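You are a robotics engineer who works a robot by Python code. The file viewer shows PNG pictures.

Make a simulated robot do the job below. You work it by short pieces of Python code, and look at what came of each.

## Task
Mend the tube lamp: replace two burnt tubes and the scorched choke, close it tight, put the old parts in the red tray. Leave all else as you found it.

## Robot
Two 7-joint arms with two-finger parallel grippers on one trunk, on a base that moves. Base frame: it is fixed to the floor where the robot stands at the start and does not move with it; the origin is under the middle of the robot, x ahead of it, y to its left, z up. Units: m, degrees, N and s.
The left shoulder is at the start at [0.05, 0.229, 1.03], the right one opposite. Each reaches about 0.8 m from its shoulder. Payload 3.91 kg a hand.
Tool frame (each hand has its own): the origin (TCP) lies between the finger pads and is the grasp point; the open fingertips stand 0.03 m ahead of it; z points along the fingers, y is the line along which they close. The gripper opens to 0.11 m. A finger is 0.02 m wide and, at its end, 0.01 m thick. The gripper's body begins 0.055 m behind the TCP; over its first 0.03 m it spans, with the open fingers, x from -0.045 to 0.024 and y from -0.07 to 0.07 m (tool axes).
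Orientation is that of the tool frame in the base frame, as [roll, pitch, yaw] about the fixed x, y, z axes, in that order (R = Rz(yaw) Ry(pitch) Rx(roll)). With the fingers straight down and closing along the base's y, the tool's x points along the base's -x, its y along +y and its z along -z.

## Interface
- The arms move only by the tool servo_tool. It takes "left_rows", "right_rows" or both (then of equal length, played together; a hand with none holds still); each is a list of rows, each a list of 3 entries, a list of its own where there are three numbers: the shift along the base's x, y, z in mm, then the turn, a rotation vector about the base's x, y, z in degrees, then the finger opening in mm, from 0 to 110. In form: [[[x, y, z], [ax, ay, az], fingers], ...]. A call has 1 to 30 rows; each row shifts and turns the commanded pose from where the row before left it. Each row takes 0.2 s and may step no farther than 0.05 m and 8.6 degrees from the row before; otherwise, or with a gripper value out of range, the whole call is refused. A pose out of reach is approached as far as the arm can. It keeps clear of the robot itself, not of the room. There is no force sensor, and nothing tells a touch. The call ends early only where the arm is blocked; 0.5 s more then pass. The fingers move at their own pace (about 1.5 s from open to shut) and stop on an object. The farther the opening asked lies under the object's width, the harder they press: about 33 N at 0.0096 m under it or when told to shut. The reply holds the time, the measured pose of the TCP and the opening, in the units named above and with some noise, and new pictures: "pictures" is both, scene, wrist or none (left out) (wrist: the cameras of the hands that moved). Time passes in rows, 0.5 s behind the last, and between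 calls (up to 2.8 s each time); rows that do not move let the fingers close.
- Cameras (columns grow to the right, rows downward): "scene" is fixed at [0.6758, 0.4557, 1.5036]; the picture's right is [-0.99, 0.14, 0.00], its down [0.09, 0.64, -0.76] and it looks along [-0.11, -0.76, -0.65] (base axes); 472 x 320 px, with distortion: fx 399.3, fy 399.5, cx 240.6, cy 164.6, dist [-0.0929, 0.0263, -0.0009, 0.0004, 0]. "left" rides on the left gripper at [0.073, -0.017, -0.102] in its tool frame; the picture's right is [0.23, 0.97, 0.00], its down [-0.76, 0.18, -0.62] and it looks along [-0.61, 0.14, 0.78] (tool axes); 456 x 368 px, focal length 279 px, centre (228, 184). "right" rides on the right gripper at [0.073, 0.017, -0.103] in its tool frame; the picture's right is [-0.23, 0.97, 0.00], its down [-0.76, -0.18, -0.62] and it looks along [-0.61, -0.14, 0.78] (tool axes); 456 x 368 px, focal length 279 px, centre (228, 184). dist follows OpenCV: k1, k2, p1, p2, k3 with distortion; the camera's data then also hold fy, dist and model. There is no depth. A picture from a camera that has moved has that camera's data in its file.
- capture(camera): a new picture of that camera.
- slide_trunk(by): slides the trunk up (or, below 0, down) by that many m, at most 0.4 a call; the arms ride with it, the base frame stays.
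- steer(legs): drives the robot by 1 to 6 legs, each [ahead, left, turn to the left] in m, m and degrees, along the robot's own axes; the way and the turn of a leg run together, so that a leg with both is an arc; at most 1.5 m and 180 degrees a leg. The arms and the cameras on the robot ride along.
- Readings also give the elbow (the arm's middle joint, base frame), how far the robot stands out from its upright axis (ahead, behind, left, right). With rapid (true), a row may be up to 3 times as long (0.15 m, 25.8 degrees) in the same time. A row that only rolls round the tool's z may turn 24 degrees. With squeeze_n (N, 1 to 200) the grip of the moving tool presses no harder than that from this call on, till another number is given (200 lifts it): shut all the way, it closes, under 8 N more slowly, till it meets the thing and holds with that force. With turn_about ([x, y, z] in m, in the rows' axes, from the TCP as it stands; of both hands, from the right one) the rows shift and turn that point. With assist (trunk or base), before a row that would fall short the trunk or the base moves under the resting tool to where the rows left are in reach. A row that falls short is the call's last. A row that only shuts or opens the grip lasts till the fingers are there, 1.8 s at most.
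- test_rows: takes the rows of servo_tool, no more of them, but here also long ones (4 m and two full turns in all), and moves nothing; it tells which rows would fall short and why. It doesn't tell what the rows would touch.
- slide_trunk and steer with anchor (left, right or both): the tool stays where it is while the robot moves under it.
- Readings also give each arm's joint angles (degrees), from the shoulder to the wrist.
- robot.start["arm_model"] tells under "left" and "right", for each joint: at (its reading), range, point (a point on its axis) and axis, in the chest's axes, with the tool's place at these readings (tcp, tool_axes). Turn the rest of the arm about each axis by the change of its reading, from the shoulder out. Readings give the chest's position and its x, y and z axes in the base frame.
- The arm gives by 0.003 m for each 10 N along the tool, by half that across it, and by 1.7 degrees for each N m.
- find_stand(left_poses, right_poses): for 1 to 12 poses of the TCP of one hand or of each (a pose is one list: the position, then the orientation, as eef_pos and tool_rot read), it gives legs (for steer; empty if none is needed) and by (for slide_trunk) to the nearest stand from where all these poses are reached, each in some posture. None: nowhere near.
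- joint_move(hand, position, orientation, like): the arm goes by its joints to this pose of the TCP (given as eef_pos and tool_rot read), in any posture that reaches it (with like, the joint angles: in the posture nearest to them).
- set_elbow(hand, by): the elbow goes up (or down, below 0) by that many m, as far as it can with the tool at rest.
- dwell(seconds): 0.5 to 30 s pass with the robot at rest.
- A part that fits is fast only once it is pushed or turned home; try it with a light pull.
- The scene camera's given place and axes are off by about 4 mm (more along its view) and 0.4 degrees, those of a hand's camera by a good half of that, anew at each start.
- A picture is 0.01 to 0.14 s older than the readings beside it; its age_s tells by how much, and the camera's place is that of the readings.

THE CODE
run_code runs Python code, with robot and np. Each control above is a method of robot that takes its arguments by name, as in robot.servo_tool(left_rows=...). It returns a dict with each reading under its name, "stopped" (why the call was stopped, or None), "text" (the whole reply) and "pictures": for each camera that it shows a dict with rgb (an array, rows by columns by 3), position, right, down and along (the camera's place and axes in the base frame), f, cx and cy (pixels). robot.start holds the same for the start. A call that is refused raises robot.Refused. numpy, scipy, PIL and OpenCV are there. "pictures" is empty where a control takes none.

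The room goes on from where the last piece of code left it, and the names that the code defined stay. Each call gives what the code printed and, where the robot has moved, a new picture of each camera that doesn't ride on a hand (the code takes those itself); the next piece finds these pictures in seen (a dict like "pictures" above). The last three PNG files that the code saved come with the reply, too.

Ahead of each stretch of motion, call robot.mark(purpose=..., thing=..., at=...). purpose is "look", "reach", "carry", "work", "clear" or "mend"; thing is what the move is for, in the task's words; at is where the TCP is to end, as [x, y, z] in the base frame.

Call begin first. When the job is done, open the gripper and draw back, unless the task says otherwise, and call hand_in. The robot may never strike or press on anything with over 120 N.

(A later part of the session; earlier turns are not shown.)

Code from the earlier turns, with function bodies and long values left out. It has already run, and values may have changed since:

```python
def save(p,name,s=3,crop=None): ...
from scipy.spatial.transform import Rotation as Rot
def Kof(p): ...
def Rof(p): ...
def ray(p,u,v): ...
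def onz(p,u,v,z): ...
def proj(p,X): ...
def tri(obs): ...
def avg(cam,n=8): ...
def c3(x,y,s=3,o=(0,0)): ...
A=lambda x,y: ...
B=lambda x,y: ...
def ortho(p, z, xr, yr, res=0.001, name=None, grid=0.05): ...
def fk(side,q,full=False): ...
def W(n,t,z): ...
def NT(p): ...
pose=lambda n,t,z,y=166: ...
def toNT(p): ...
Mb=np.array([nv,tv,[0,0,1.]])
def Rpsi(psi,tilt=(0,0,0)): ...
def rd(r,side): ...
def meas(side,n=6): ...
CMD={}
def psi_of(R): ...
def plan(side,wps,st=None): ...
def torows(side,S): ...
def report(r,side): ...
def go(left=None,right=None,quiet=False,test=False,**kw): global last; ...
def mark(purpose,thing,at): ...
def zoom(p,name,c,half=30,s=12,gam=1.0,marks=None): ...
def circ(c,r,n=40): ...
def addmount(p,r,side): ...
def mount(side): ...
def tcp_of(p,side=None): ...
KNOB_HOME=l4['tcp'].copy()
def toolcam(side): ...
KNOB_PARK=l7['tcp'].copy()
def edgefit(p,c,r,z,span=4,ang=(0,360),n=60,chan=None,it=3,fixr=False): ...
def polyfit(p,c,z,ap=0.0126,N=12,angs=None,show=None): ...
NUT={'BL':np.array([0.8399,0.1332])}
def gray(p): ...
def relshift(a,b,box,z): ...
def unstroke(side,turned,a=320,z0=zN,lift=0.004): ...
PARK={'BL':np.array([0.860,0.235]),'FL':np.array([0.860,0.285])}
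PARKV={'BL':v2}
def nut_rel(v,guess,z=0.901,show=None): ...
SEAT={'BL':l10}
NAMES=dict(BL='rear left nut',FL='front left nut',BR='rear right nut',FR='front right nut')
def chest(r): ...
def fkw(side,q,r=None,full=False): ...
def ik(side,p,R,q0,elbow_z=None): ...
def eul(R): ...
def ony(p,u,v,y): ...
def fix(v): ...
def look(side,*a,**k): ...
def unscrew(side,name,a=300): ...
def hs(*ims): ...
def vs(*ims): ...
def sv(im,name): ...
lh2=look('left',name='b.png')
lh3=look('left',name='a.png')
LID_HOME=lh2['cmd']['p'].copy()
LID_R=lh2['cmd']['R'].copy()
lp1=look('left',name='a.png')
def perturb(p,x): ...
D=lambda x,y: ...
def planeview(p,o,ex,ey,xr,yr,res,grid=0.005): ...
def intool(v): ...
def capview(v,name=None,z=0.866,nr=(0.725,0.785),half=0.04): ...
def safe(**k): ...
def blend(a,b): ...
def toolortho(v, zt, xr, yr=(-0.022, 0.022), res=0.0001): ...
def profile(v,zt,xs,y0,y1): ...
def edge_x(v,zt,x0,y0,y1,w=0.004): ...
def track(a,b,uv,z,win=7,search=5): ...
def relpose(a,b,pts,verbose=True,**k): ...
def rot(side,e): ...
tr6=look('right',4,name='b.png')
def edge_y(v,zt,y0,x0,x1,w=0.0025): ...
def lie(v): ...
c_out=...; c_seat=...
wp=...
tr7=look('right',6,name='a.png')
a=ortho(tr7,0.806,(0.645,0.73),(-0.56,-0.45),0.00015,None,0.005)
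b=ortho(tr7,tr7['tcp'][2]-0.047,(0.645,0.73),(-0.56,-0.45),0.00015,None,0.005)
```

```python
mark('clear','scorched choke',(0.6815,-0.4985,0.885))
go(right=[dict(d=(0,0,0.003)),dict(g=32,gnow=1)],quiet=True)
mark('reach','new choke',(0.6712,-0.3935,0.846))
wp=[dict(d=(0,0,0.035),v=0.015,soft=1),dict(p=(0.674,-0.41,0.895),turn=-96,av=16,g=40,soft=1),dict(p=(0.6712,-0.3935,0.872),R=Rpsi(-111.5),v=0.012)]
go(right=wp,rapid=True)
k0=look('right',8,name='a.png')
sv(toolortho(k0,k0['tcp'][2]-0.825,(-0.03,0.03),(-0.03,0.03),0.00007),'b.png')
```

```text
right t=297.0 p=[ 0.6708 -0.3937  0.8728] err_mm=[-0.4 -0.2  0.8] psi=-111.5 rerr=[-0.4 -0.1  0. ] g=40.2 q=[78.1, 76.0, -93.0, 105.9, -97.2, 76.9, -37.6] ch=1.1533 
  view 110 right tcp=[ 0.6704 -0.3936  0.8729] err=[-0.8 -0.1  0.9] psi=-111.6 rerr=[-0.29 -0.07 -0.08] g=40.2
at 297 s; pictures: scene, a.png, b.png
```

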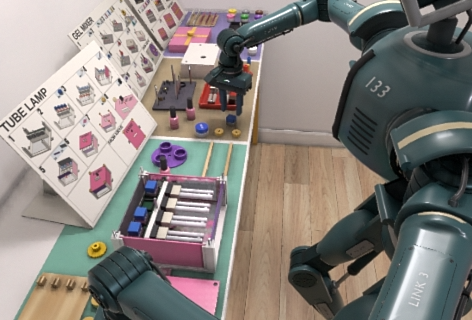

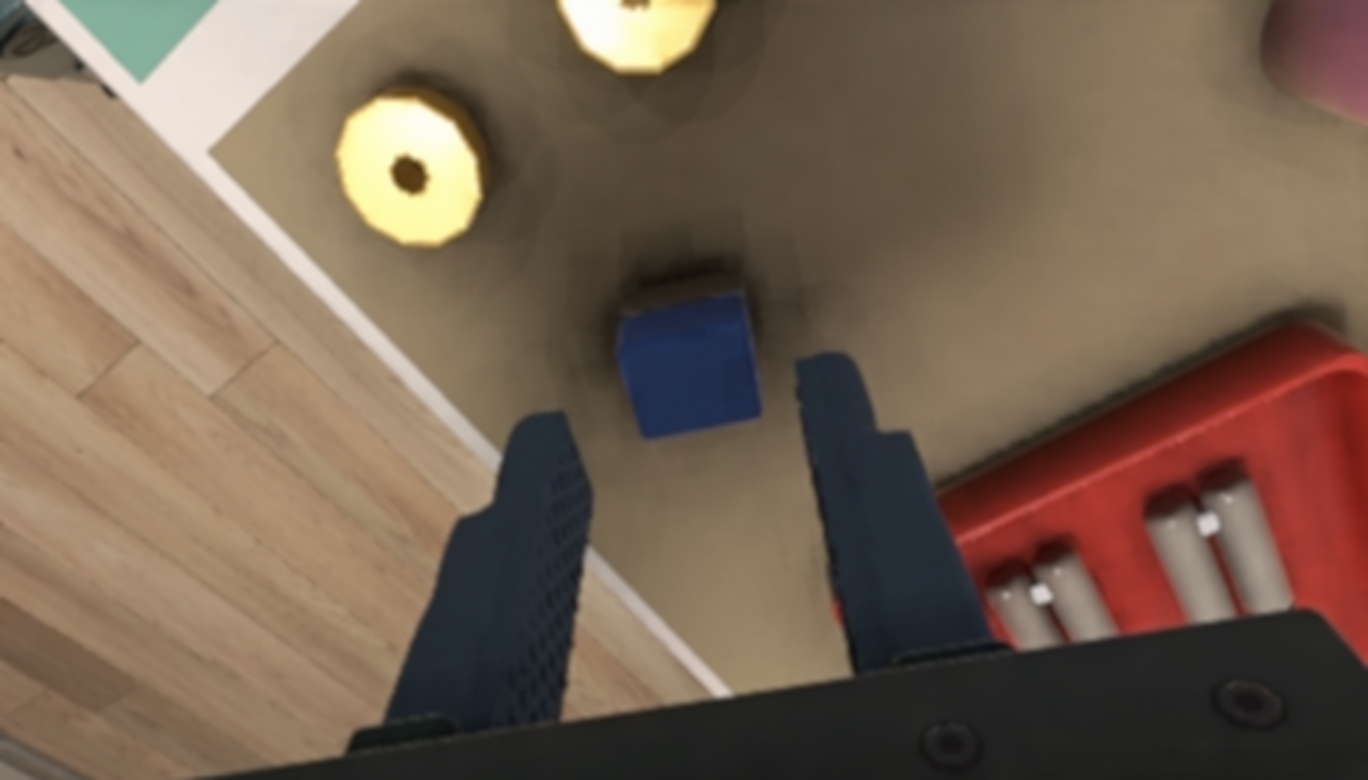

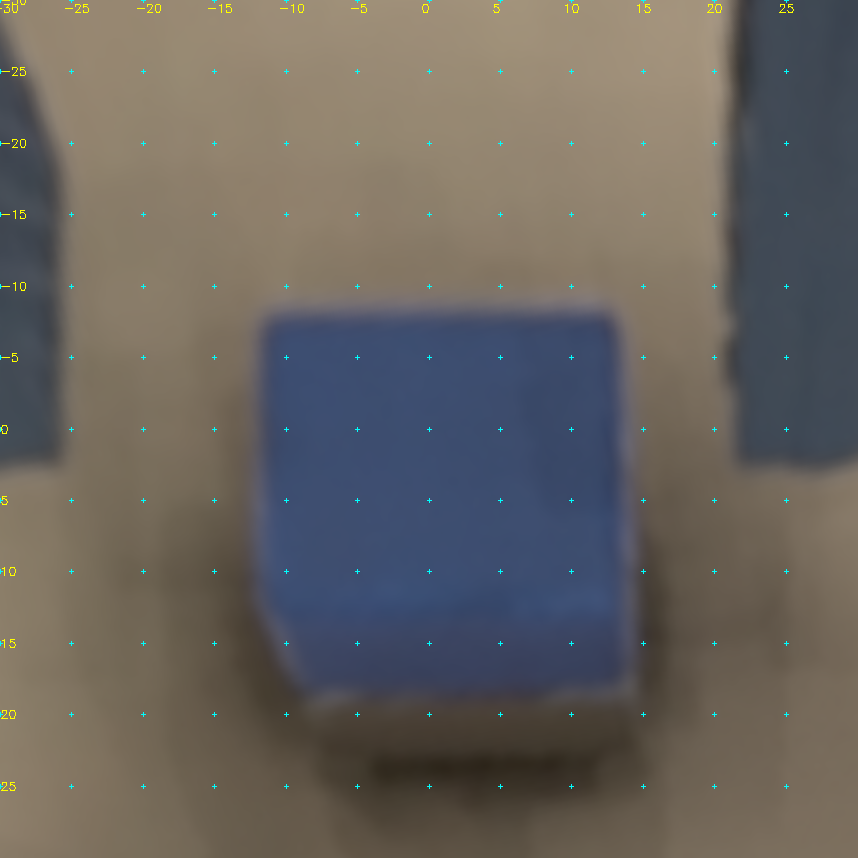

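```python
R_=CMD['right']['R']; p=CMD['right']['p']+R_@np.array([0.0029,0.0006,0])
go(right=[dict(p=(p[0],p[1],0.858),v=0.008,g=34,R=rot('right',(0.3,0.05,0))),dict(p=(p[0],p[1],0.8455),v=0.0045)],quiet=True)
k1=look('right',4)
go(right=[dict(g=0,gnow=1),dict(n=2)],quiet=True)
k2=look('right',6)
mark('carry','new choke',(0.812,0.017,0.897))
wp=[dict(d=(0,0,0.012),v=0.006),dict(p=(0.678,-0.38,0.95),v=0.03,R=Rpsi(-88),soft=1),dict(p=(0.80,-0.02,0.99),v=0.04,R=Rpsi(-6),soft=1),dict(p=(0.812,0.0168,0.955),v=0.02,R=Rpsi(-0.6),soft=1),dict(p=(0.812,0.0168,0.930),v=0.012)]
safe(right=wp); go(right=wp)
k3=look('right',8,name='a.png')
def tv(v): 
    w=dict(v); w['rgb']=255*(v['rgb']/255)**0.7; return toolortho(w,0.021,(-0.02,0.03),(-0.02,0.02),0.00009)
sv(hs(tv(c_out),tv(k2),tv(k3)),'b.png')
```

```text
view 111 right tcp=[ 0.6724 -0.3904  0.8461] err=[-0.4  0.7  0.6] psi=-111.5 rerr=[-0.11 -0.05  0.  ] g=34.1
  view 112 right tcp=[ 0.6725 -0.3904  0.8462] err=[-0.4  0.6  0.7] psi=-111.5 rerr=[-0.12 -0.06  0.  ] g=25.2
23 rows; every row is in reach
right t=304.3 p=[0.8138 0.0157 0.9298] err_mm=[ 1.8 -1.1 -0.2] psi=-0.9 rerr=[-0.1  0.1 -0.3] g=25.2 q=[88.2, 2.1, -92.4, 57.9, -90.1, 87.0, -123.3] ch=1.146 
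  view 113 right tcp=[0.8122 0.0158 0.9296] err=[ 0.2 -1.  -0.4] psi=-0.8 rerr=[ 0.01  0.21 -0.17] g=25.2
at 304 s; pictures: scene, a.png, b.png
```

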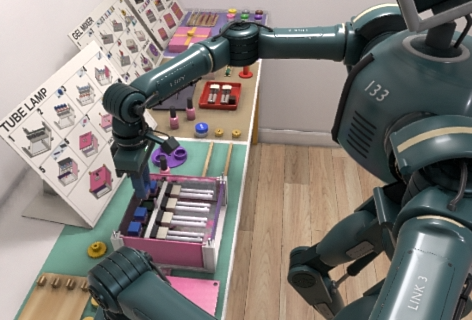

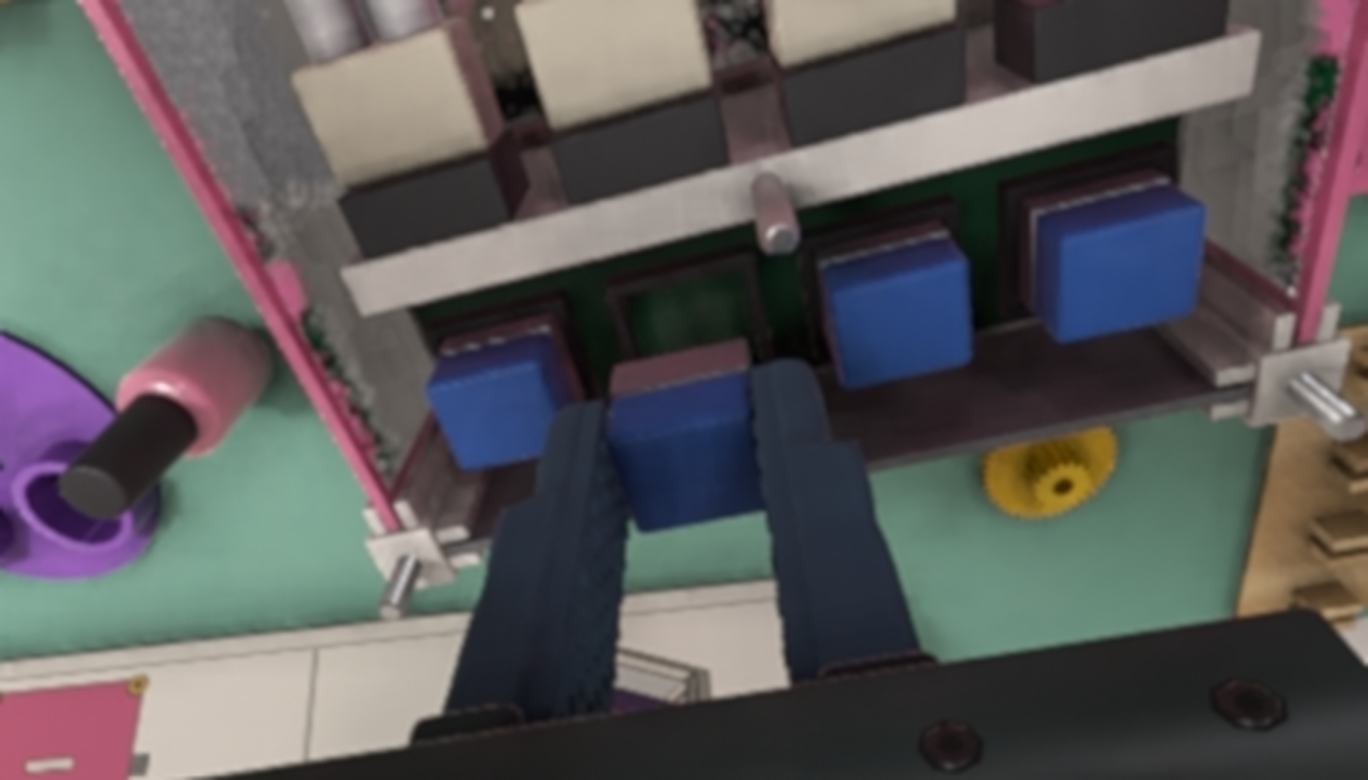

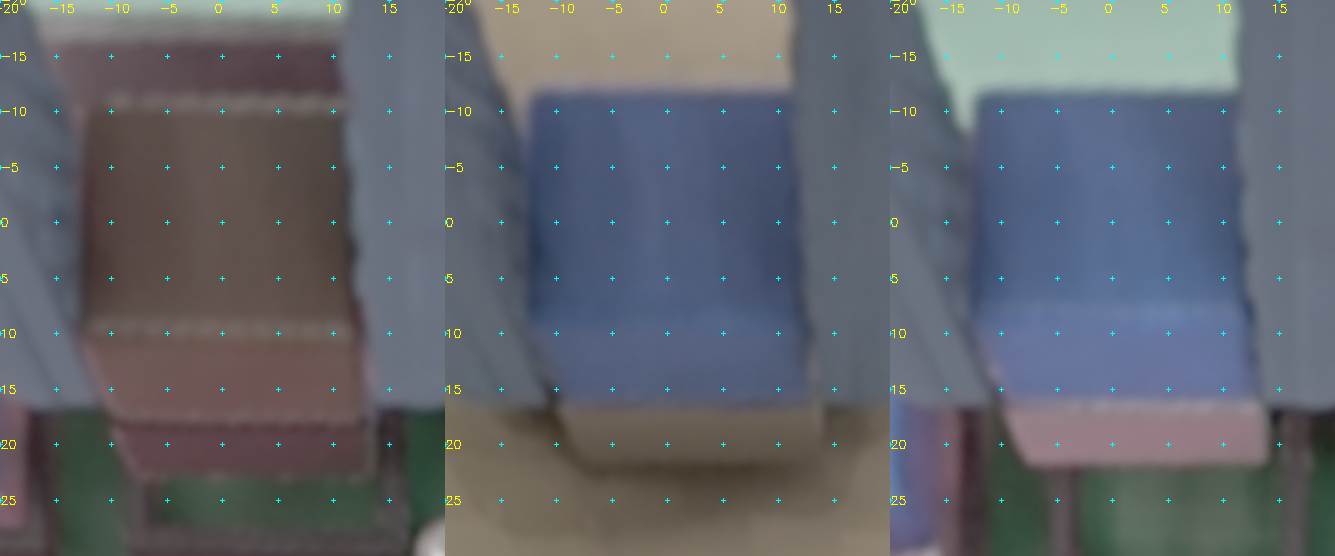

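```python
FC=[(207,127,.866),(272,252,.866),(475,43,.866),(520,190,.866),(710,140,.866),(795,115,.866),(1005,60,.866),(1110,35,.866),(275,350,.872),(302,400,.872),(380,487,.876),(425,570,.876),(1015,455,.876),(1015,345,.876),(1125,432,.876),(1282,402,.876),(1302,285,.876),(795,333,.899),(315,655,.883),(1100,555,.817),(1345,472,.883)]
FCo=[(255,100,.866),(312,220,.866),(497,25,.866),(535,160,.866),(706,113,.866),(785,92,.866),(972,42,.866),(312,310,.872),(335,352,.872),(1302,55,.872),(1295,118,.872),(405,437,.876),(443,516,.876),(985,405,.876),(985,300,.876),(1080,382,.876),(1226,355,.876),(1240,240,.876),(781,280,.899),(343,592,.883),(1075,517,.817),(1285,418,.883)]
relpose(c_seat,c_out,FC); relpose(c_seat,k3,FC); d,dr=relpose(c_out,k3,FCo)
```

```text
rel: n 21 rms px 0.23 dTCP mm [ 0.03 -0.04 17.98] drot [-0.03 -0.08 -0.03] corr [-0.28 -0.4  -1.04  0.   -0.1  -0.02]
  rel: n 20 rms px 0.34 dTCP mm [ 1.03 -1.06 33.4 ] drot [-0.22  0.05 -0.06] corr [ 0.78 -0.2   0.42 -0.01 -0.06 -0.03]
  rel: n 22 rms px 0.21 dTCP mm [ 0.97 -0.95 15.42] drot [-0.23  0.08 -0.02] corr [ 0.95  0.33  1.37 -0.06 -0.    0.  ]
at 304 s; pictures: none, as the robot has not moved
```

```python
go(right=[dict(d=(-0.0018,0.001,-0.010),v=0.005,R=rot('right',(0.22,-0.07,0.04))),dict(d=(0,0,-0.0134),v=0.0045)])
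k4=look('right',8,name='a.png')
d,dr=relpose(c_seat,k4,FC)
```

```text
right t=305.7 p=[0.8106 0.0177 0.9066] err_mm=[ 0.4 -0.1 -0. ] psi=-0.9 rerr=[ 0.2  0.1 -0.3] g=25.2 q=[86.0, 2.2, -93.5, 58.4, -91.3, 84.5, -122.9] ch=1.146 
Traceback (most recent call last):
  File "code98", line 3, in <module>
    k4=look('right',8,name='a.png')
  File "code45", line 4, in look
    v=_look(side,*a,**k)
  File "code16", line 12, in look
    p=toNT(avg(side,n)); p['side']=side
  File "code9", line 3, in toNT
    q=dict(p); M=np.array([nv,tv,[0,0,1]])
                 ~~~~~~~~^^^^^^^^^^^^^^^^^
ValueError: setting an array element with a sequence. The requested array has an inhomogeneous shape after 1 dimensions. The detected shape was (3,) + inhomogeneous part.
at 306 s; pictures: scene
```

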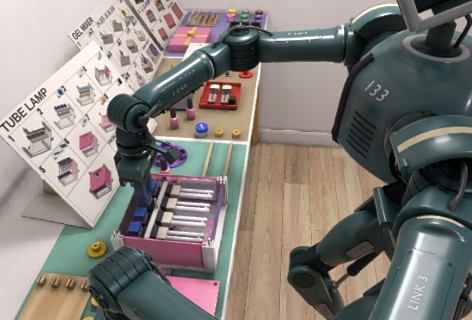

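```python
tv=Mb[1].copy()
k4=look('right',8,name='a.png')
d,dr=relpose(c_seat,k4,FC)
```

```text
view 114 right tcp=[0.8107 0.0179 0.9075] err=[0.5 0.1 0.9] psi=-0.8 rerr=[ 0.22  0.02 -0.25] g=25.2
  rel: n 21 rms px 0.16 dTCP mm [-1.48  0.81 10.24] drot [ 0.17 -0.27 -0.04] corr [-0.33 -0.42 -0.72 -0.06 -0.12  0.04]
at 306 s; pictures: a.png
```

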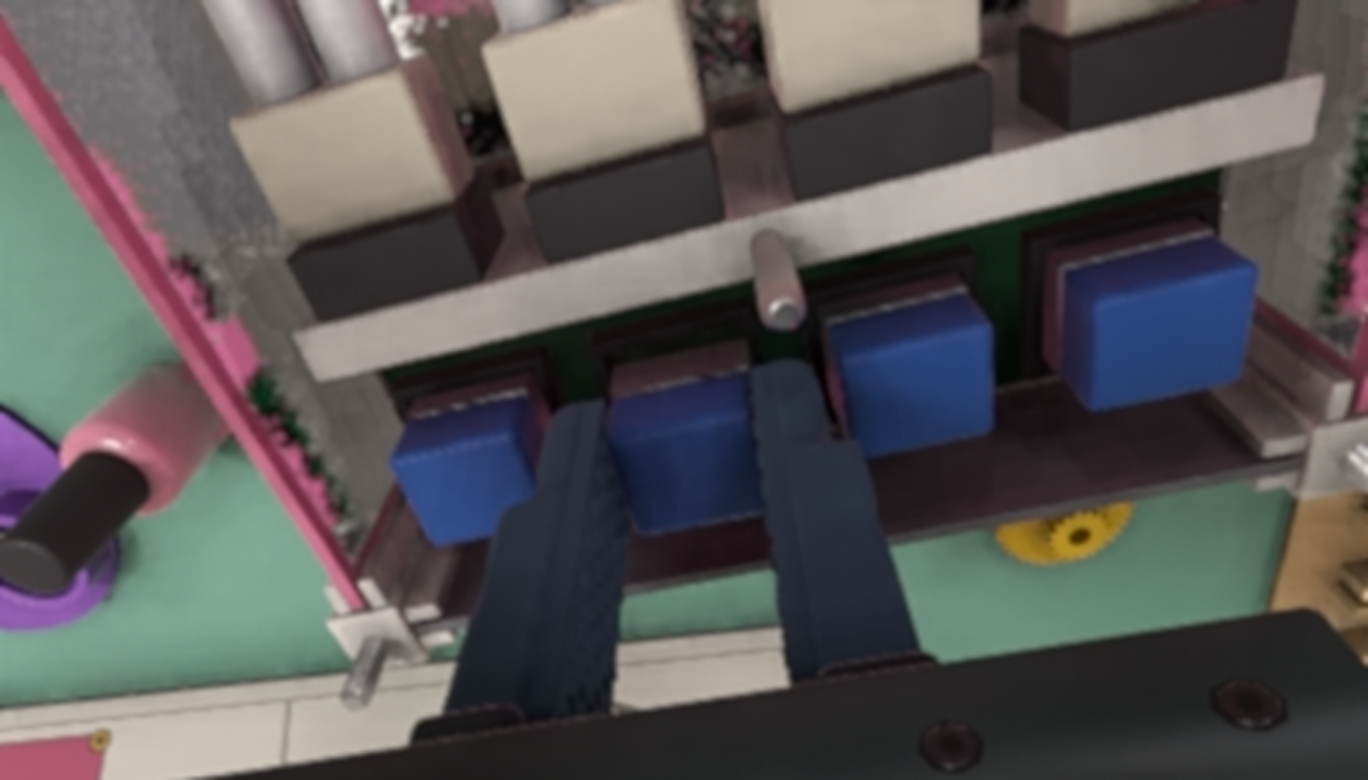

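```python
mark('work','new choke',c_seat['tcp'])
go(right=[dict(d=(0.0004,-0.0007,-0.002)),dict(d=(0,0,-0.007),v=0.0025)])
k5=look('right',8,name='a.png')
d,dr=relpose(c_seat,k5,FC)
```

```text
right t=306.8 p=[0.8108 0.0186 0.8982] err_mm=[0.2 1.5 0.6] psi=-0.9 rerr=[ 0.2  0.1 -0.3] g=25.2 q=[85.2, 2.2, -93.8, 58.2, -91.7, 83.8, -123.0] ch=1.1461 
  view 115 right tcp=[0.8108 0.0185 0.8991] err=[0.2 1.4 1.5] psi=-0.8 rerr=[ 0.23 -0.02 -0.24] g=25.2
  rel: n 21 rms px 0.24 dTCP mm [-1.76 -0.28  2.08] drot [ 0.16 -0.23  0.04] corr [-0.62 -2.13 -0.31 -0.07 -0.04  0.1 ]
at 307 s; pictures: scene, a.png
```

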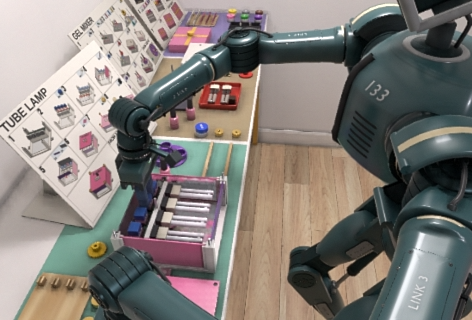

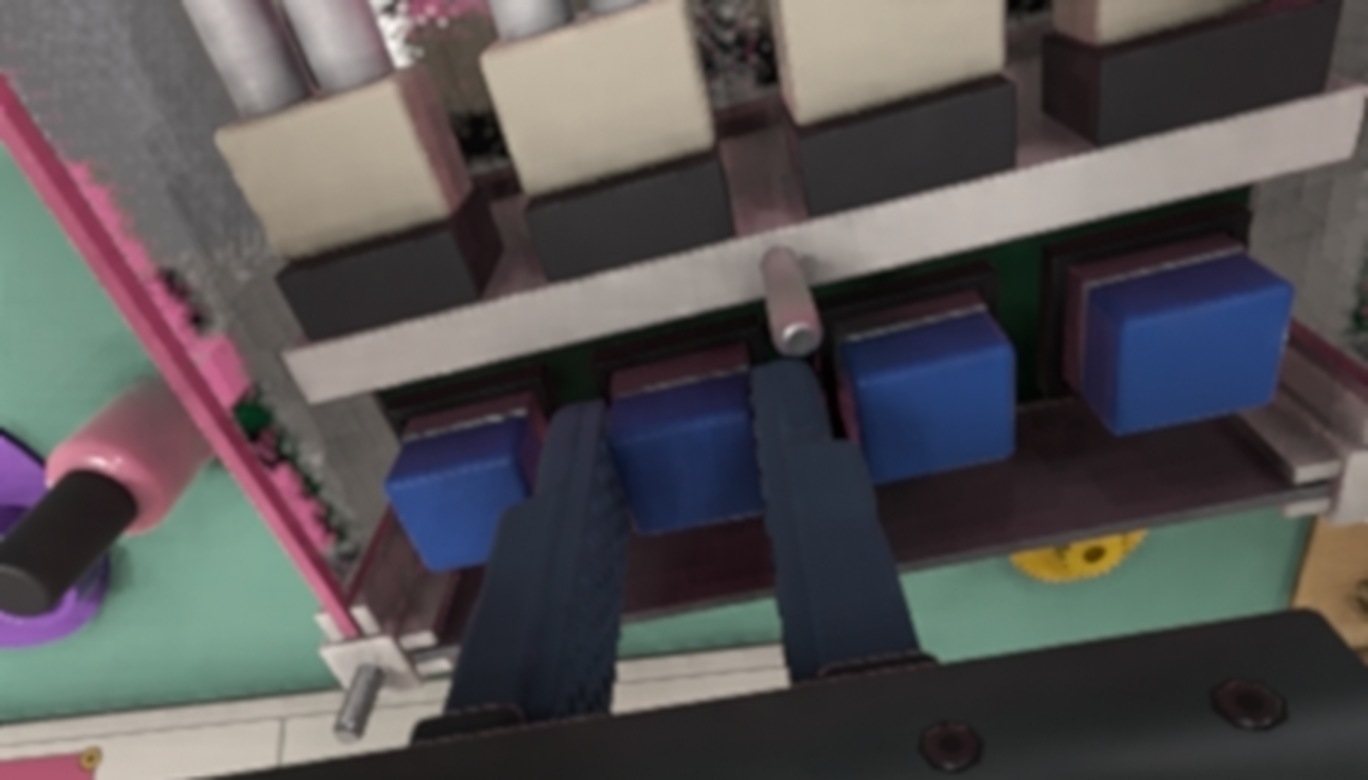

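```python
go(right=[dict(d=(0.0004,0.0001,-0.0075),v=0.0025),dict(n=1)])
k6=look('right',8,name='a.png')
d,dr=relpose(c_seat,k6,FC)
ortho(k6,0.876,(0.775,0.84),(-0.05,0.125),0.00013,'b.png',0.005);
```

```text
right t=307.8 p=[0.8103 0.0182 0.8971] err_mm=[-0.7  1.   7. ] psi=-0.7 rerr=[-0.1  0.2 -0.1] g=25.2 q=[85.1, 1.8, -93.9, 57.4, -91.7, 83.9, -123.4] ch=1.1468 
  view 116 right tcp=[0.8097 0.0163 0.8972] err=[-1.3 -0.9  7.1] psi=-0.8 rerr=[-0.01  0.17 -0.21] g=25.2
  rel: n 21 rms px 0.17 dTCP mm [-1.96  0.16  0.53] drot [-0.08 -0.02  0.02] corr [ 0.32  0.57  0.03 -0.07 -0.02  0.05]
at 308 s; pictures: scene, a.png, b.png
```

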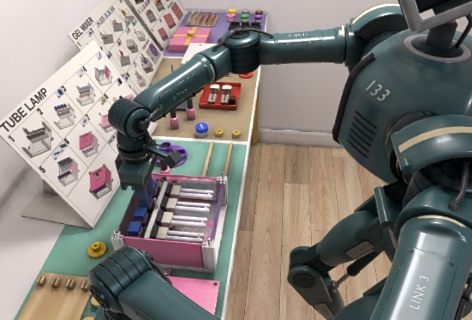

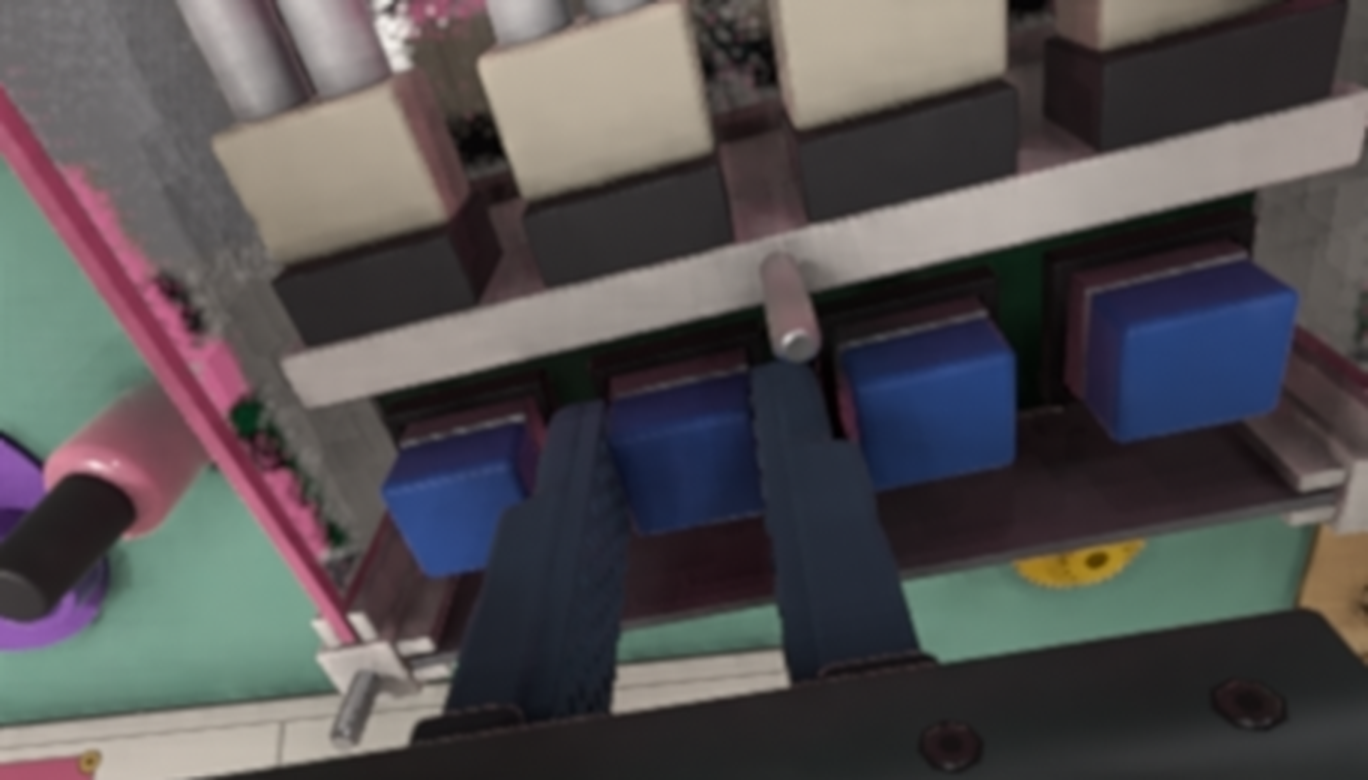

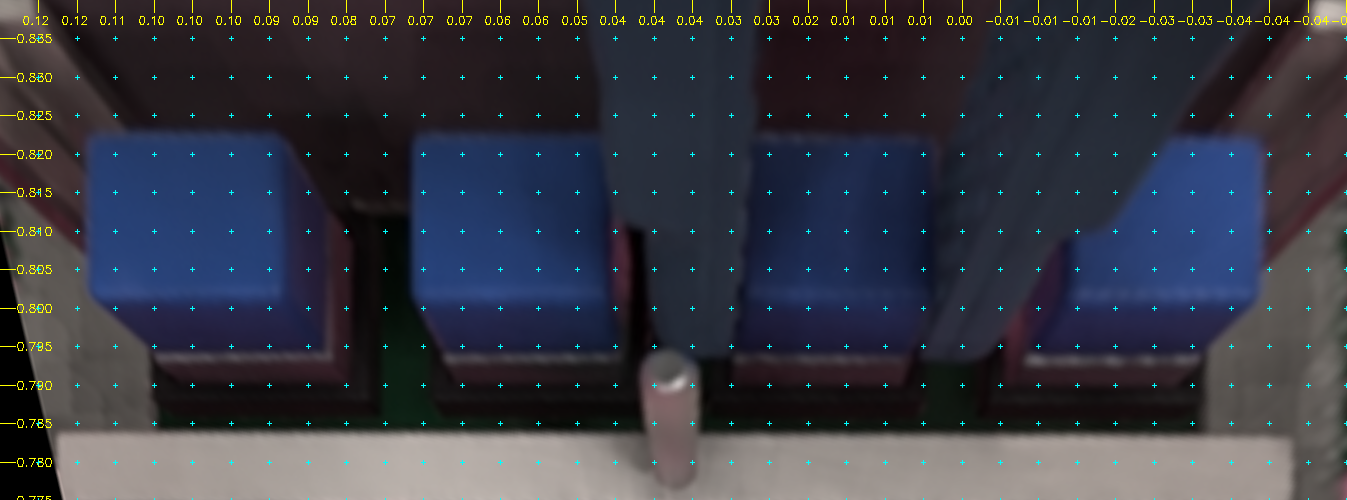

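```python
go(right=[dict(d=(-0.0005,0,0.0078),v=0.004),dict(n=1)])
k7=look('right',8)
d,dr=relpose(c_seat,k7,FC)
```

```text
right t=308.5 p=[0.8103 0.0182 0.8971] err_mm=[-0.2  1.  -0.8] psi=-0.7 rerr=[-0.1  0.3 -0.1] g=25.2 q=[85.2, 2.0, -93.9, 57.9, -91.7, 83.9, -123.1] ch=1.147 
  view 117 right tcp=[0.8098 0.0163 0.8972] err=[-0.7 -0.9 -0.7] psi=-0.8 rerr=[-0.02  0.22 -0.2 ] g=25.2
  rel: n 21 rms px 0.18 dTCP mm [-1.91  0.19  0.54] drot [-0.08  0.03  0.03] corr [ 0.27  0.52  0.02 -0.07 -0.02  0.05]
at 309 s; pictures: scene
```

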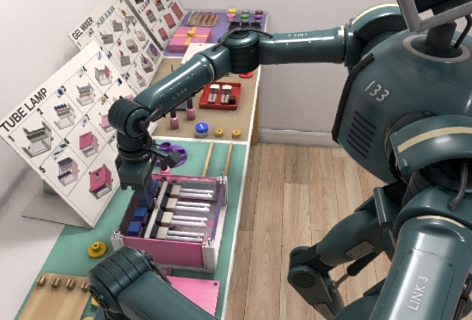

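```python
mark('clear','new choke',(0.811,0.017,0.94))
go(right=[dict(d=(0,0,-0.001),g=31,gnow=1),dict(d=(0,0,0.03),v=0.008)],quiet=True)
k8=look('right',6,name='c.png')
mark('reach','lid',(0.722,0.272,0.848))
wr=[dict(d=(0,0,0.03),v=0.02,soft=1),dict(p=(0.68,-0.15,0.985),v=0.035,R=Rpsi(32),g=42,soft=1),dict(p=(0.672,-0.17,0.97),v=0.02)]
wl=[dict(p=(0.722,0.275,0.90),v=0.02,soft=1),dict(p=(0.7222,0.272,0.875),v=0.012)]
safe(left=wl,right=wr); go(left=wl,right=wr)
ro0=look('right',8,name='a.png'); lq0=look('left',8,name='b.png')
sc3=look('scene',8)
```

```text
view 118 right tcp=[0.8108 0.018  0.9268] err=[ 0.3  0.8 -0.1] psi=-0.8 rerr=[-0.02  0.2  -0.2 ] g=30.8
11 rows; every row is in reach
left t=312.7 p=[0.7214 0.2727 0.8724] err_mm=[-0.8  0.7 -2.6] psi=89.4 rerr=[ 0.1  0.1 -0.1] g=28.5 q=[85.1, 55.4, -100.0, 102.0, -95.8, 77.1, -43.0] ch=1.1519 
right t=312.7 p=[ 0.6722 -0.1701  0.9695] err_mm=[ 0.2 -0.1 -0.5] psi=31.8 rerr=[ 0.3  0.1 -0.2] g=42.1 q=[90.8, 47.3, -89.5, 115.6, -88.9, 90.4, -143.5] ch=1.1519 
  view 119 right tcp=[ 0.6733 -0.1701  0.9707] err=[ 1.3 -0.1  0.7] psi=31.8 rerr=[ 0.28 -0.05 -0.19] g=42.1
  view 120 left tcp=[0.7215 0.2732 0.873 ] err=[-0.7  1.2 -2. ] psi=89.5 rerr=[ 0.09  0.16 -0.05] g=28.5
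at 313 s; pictures: scene, c.png, a.png, b.png
```

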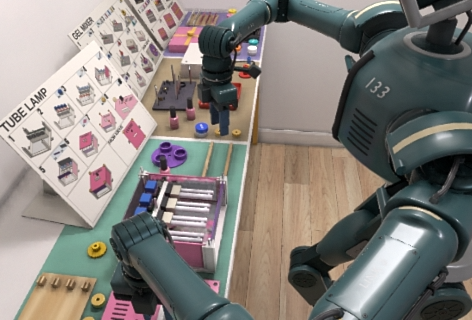

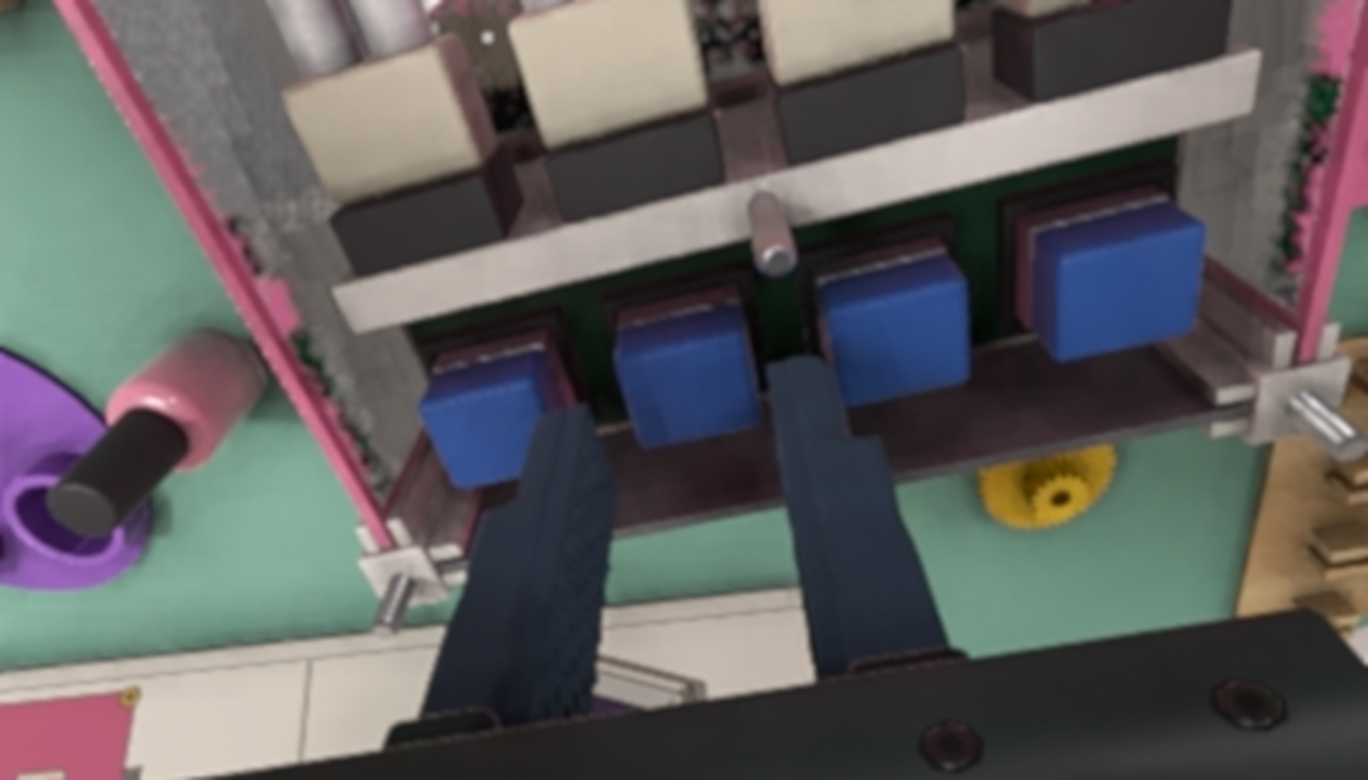

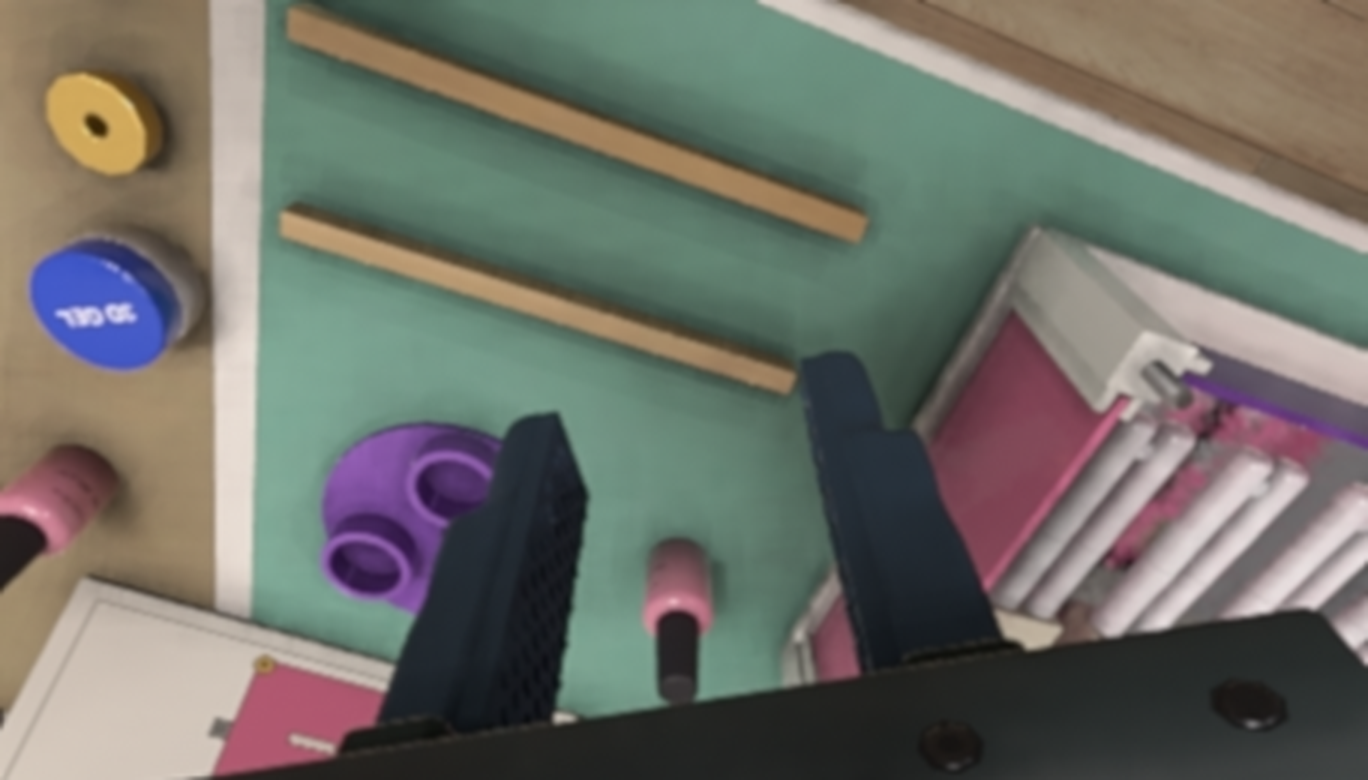

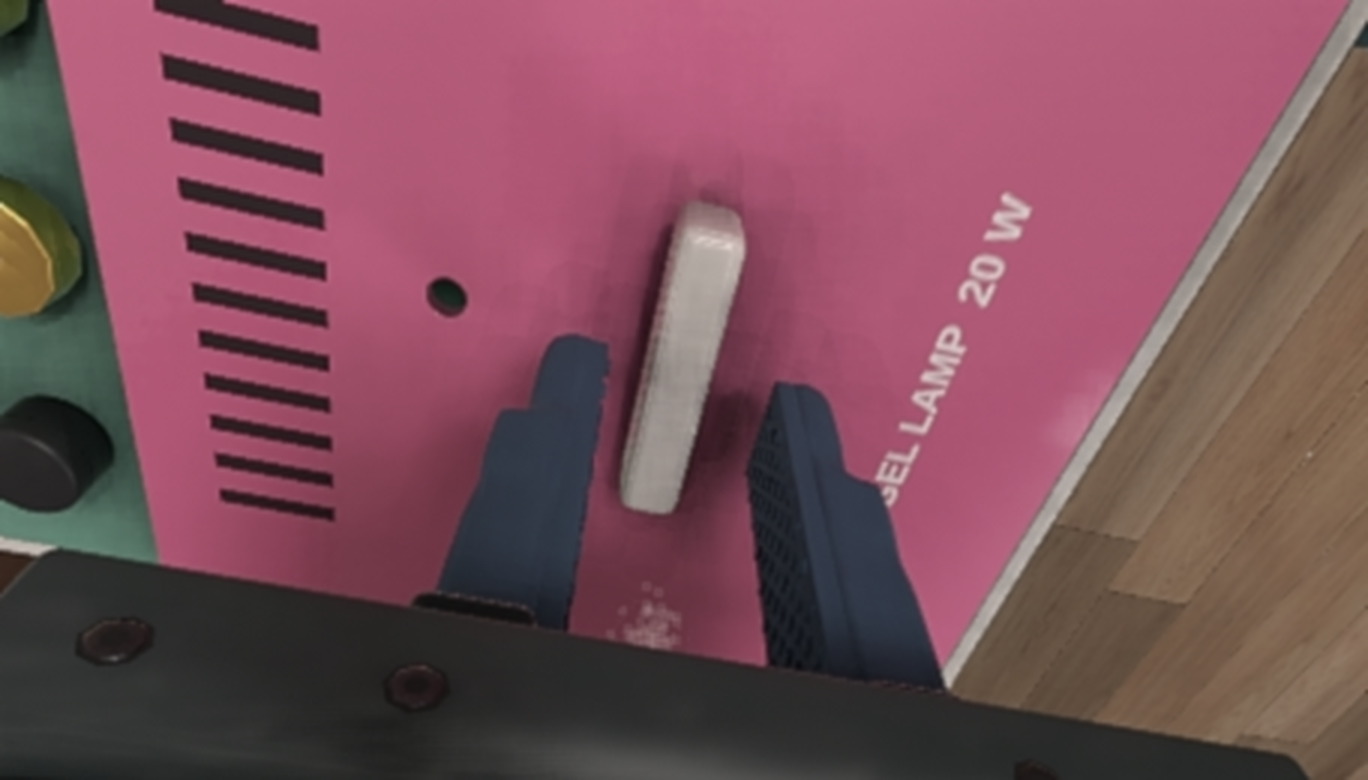

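```python
import inspect
print(CMD)
print(NUT,PARK,NAMES,LID_HOME,KNOB_HOME,KNOB_PARK)
print({k:type(v) for k,v in SEAT.items()},{k:type(v) for k,v in PARKV.items()})
x1=look('left',6,'a.png'); x2=look('scene',6,'b.png'); x3=look('right',6,'c.png')
```

```text
{'left': {'p': array([0.7222, 0.272 , 0.875 ]), 'R': array([[-0.0079, -1.    , -0.    ],
       [-1.    ,  0.0079,  0.    ],
       [ 0.    ,  0.    , -1.    ]]), 'g': 28.0}, 'right': {'p': array([ 0.672, -0.17 ,  0.97 ]), 'R': array([[-0.848 , -0.5299, -0.    ],
       [-0.5299,  0.848 ,  0.    ],
       [ 0.    ,  0.    , -1.    ]]), 'g': 42.0}}
{'BL': array([0.8399, 0.1332]), 'FL': array([0.651 , 0.1347]), 'FR': array([ 0.6516, -0.0564]), 'BR': array([ 0.84  , -0.0575])} {'BL': array([0.86 , 0.235]), 'FL': array([0.86 , 0.285]), 'FR': array([ 0.65 , -0.335]), 'BR': array([ 0.7  , -0.335])} {'BL': 'rear left nut', 'FL': 'front left nut', 'BR': 'rear right nut', 'FR': 'front right nut'} [0.7366 0.039  0.9215] [0.7821 0.0392 0.9204] [0.8625 0.3351 0.8305]
{'BL': <class 'dict'>, 'FL': <class 'dict'>, 'FR': <class 'dict'>, 'BR': <class 'dict'>} {'BL': <class 'dict'>, 'BL_open': <class 'dict'>, 'FL': <class 'dict'>, 'FL_open': <class 'dict'>, 'FR': <class 'dict'>, 'FR_open': <class 'dict'>, 'BR': <class 'dict'>, 'BR_up': <class 'dict'>}
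  view 122 left tcp=[0.7215 0.2732 0.873 ] err=[-0.7  1.2 -2. ] psi=89.5 rerr=[ 0.09  0.16 -0.05] g=28.5
  view 124 right tcp=[ 0.6733 -0.1701  0.9707] err=[ 1.3 -0.1  0.7] psi=31.8 rerr=[ 0.28 -0.05 -0.19] g=42.1
at 313 s; pictures: a.png, b.png, c.png
```

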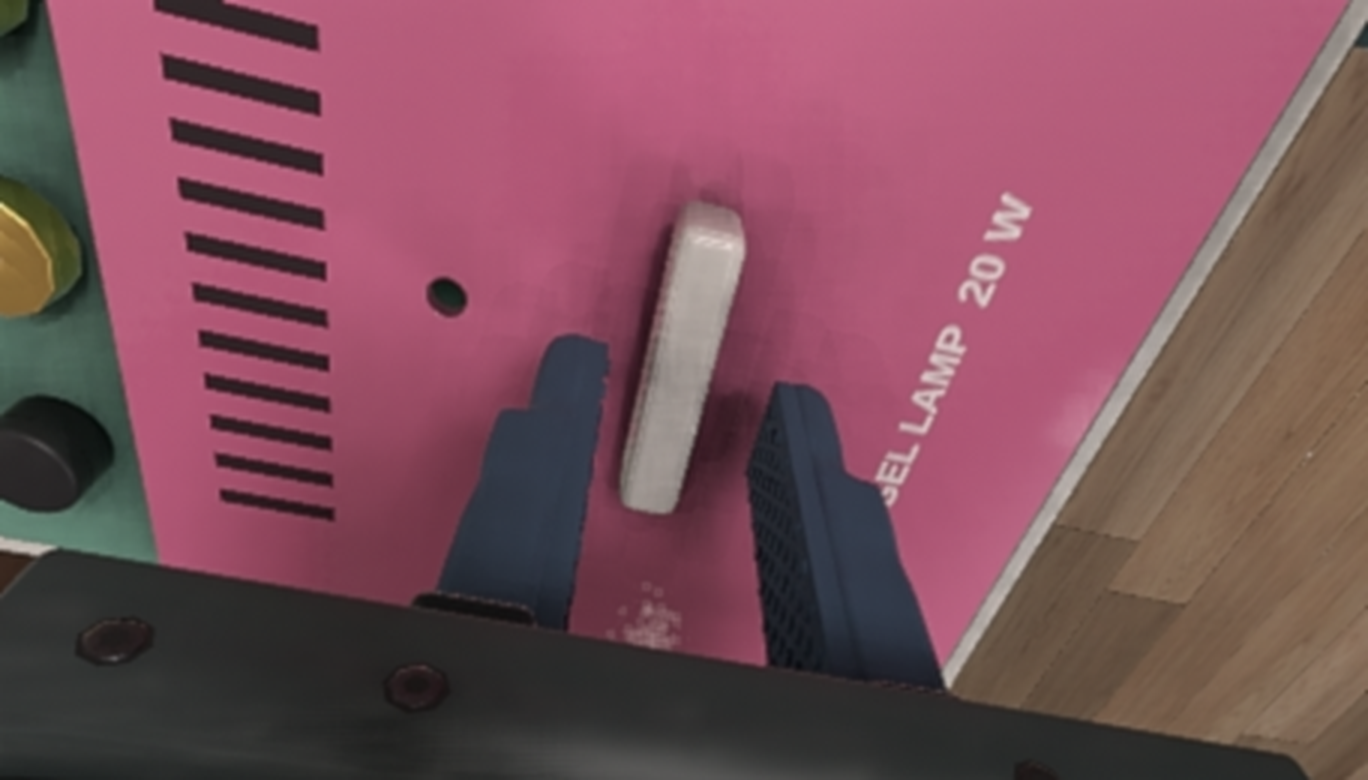

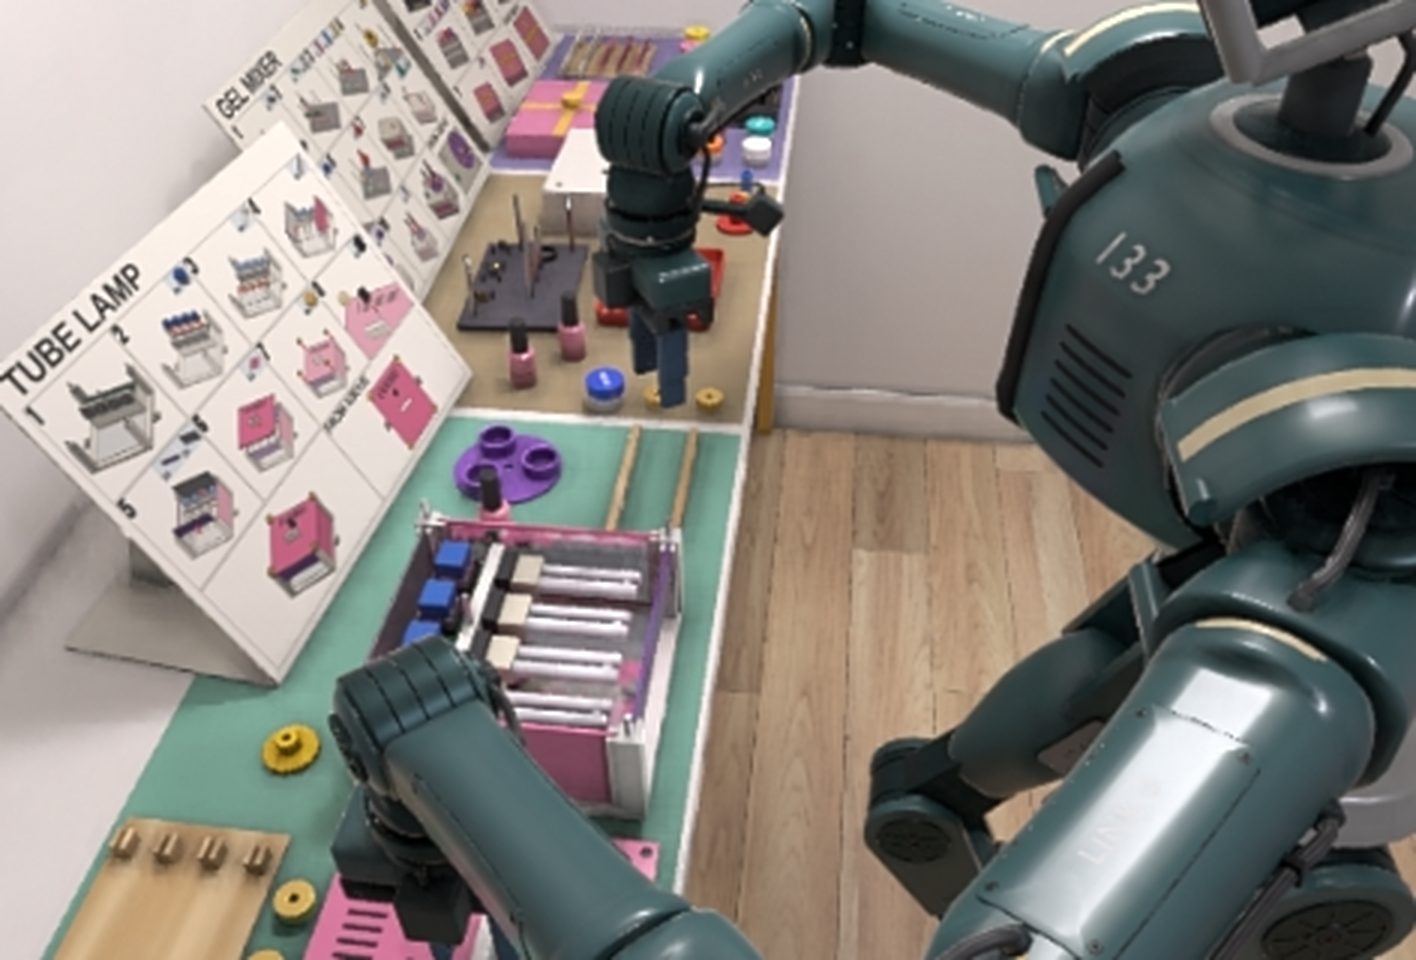

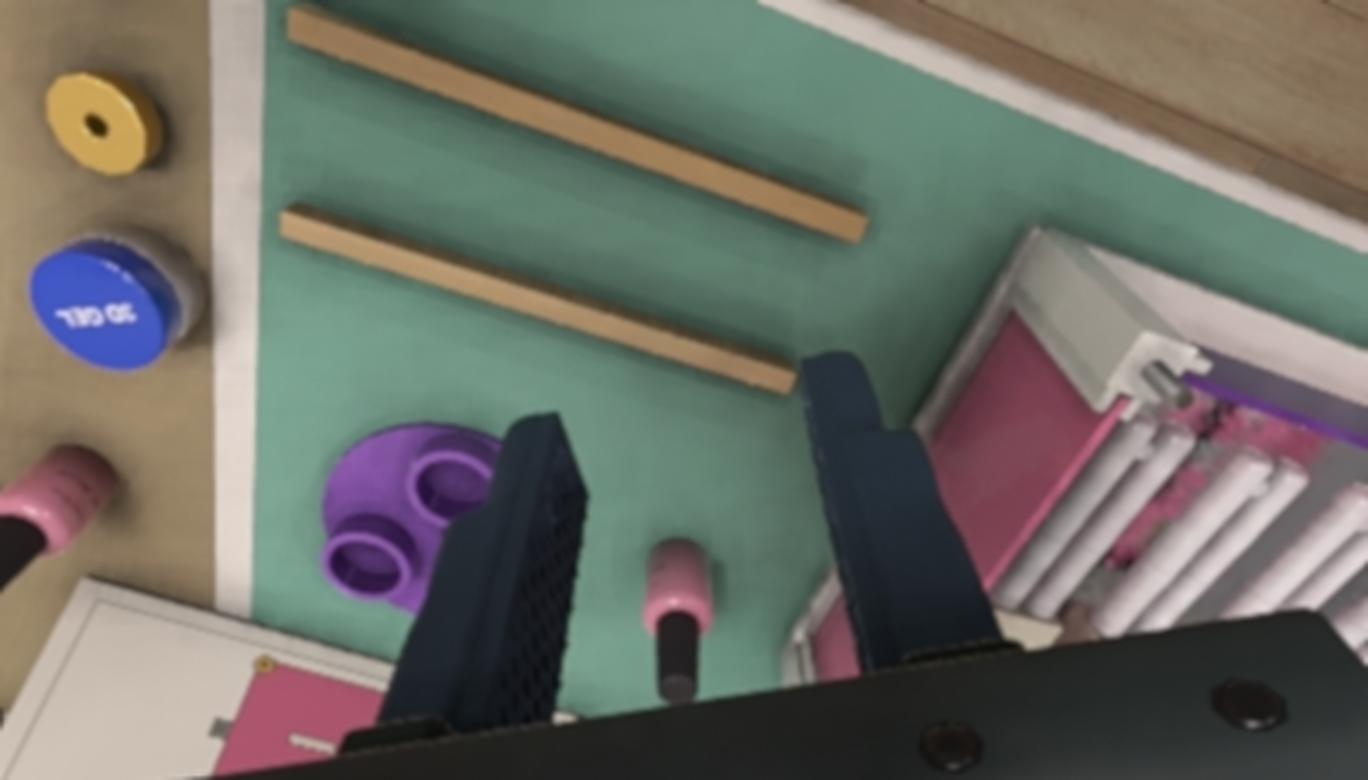

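```python
for k in ('lh1','lh2','lh3','lp1','lp2','lq0'):
    v=globals()[k]; print(k,v['tcp'].round(4),v['cmd'] if not isinstance(v['cmd'],dict) else v['cmd']['p'],v['g'],np.degrees(Rot.from_matrix(v['Rt']@LID_R.T).as_rotvec()).round(2))
save(lh2,'a.png'); save(lh3,'b.png'); save(lp1,'c.png')
```

```text
lh1 [0.7358 0.0386 0.9203] [0.7366 0.039  0.9215] 0.0261 [0.17 0.19 0.09]
lh2 [0.7358 0.0384 0.9204] [0.7366 0.039  0.9215] 0.0118 [0.17 0.18 0.06]
lh3 [0.7364 0.039  0.9419] [0.7366 0.039  0.9435] 0.0118 [ 0.13  0.2  -0.02]
lp1 [0.7203 0.2712 0.8474] [0.7205 0.272  0.8445] 0.0118 [ 0.2   0.12 -0.01]
lp2 [0.7201 0.2722 0.8463] [0.7205 0.272  0.8483] 0.0285 [0.08 0.07 0.02]
lq0 [0.7215 0.2732 0.873 ] [0.7222 0.272  0.875 ] 0.0285 [ 0.09  0.16 -0.05]
at 313 s; pictures: a.png, b.png, c.png
```

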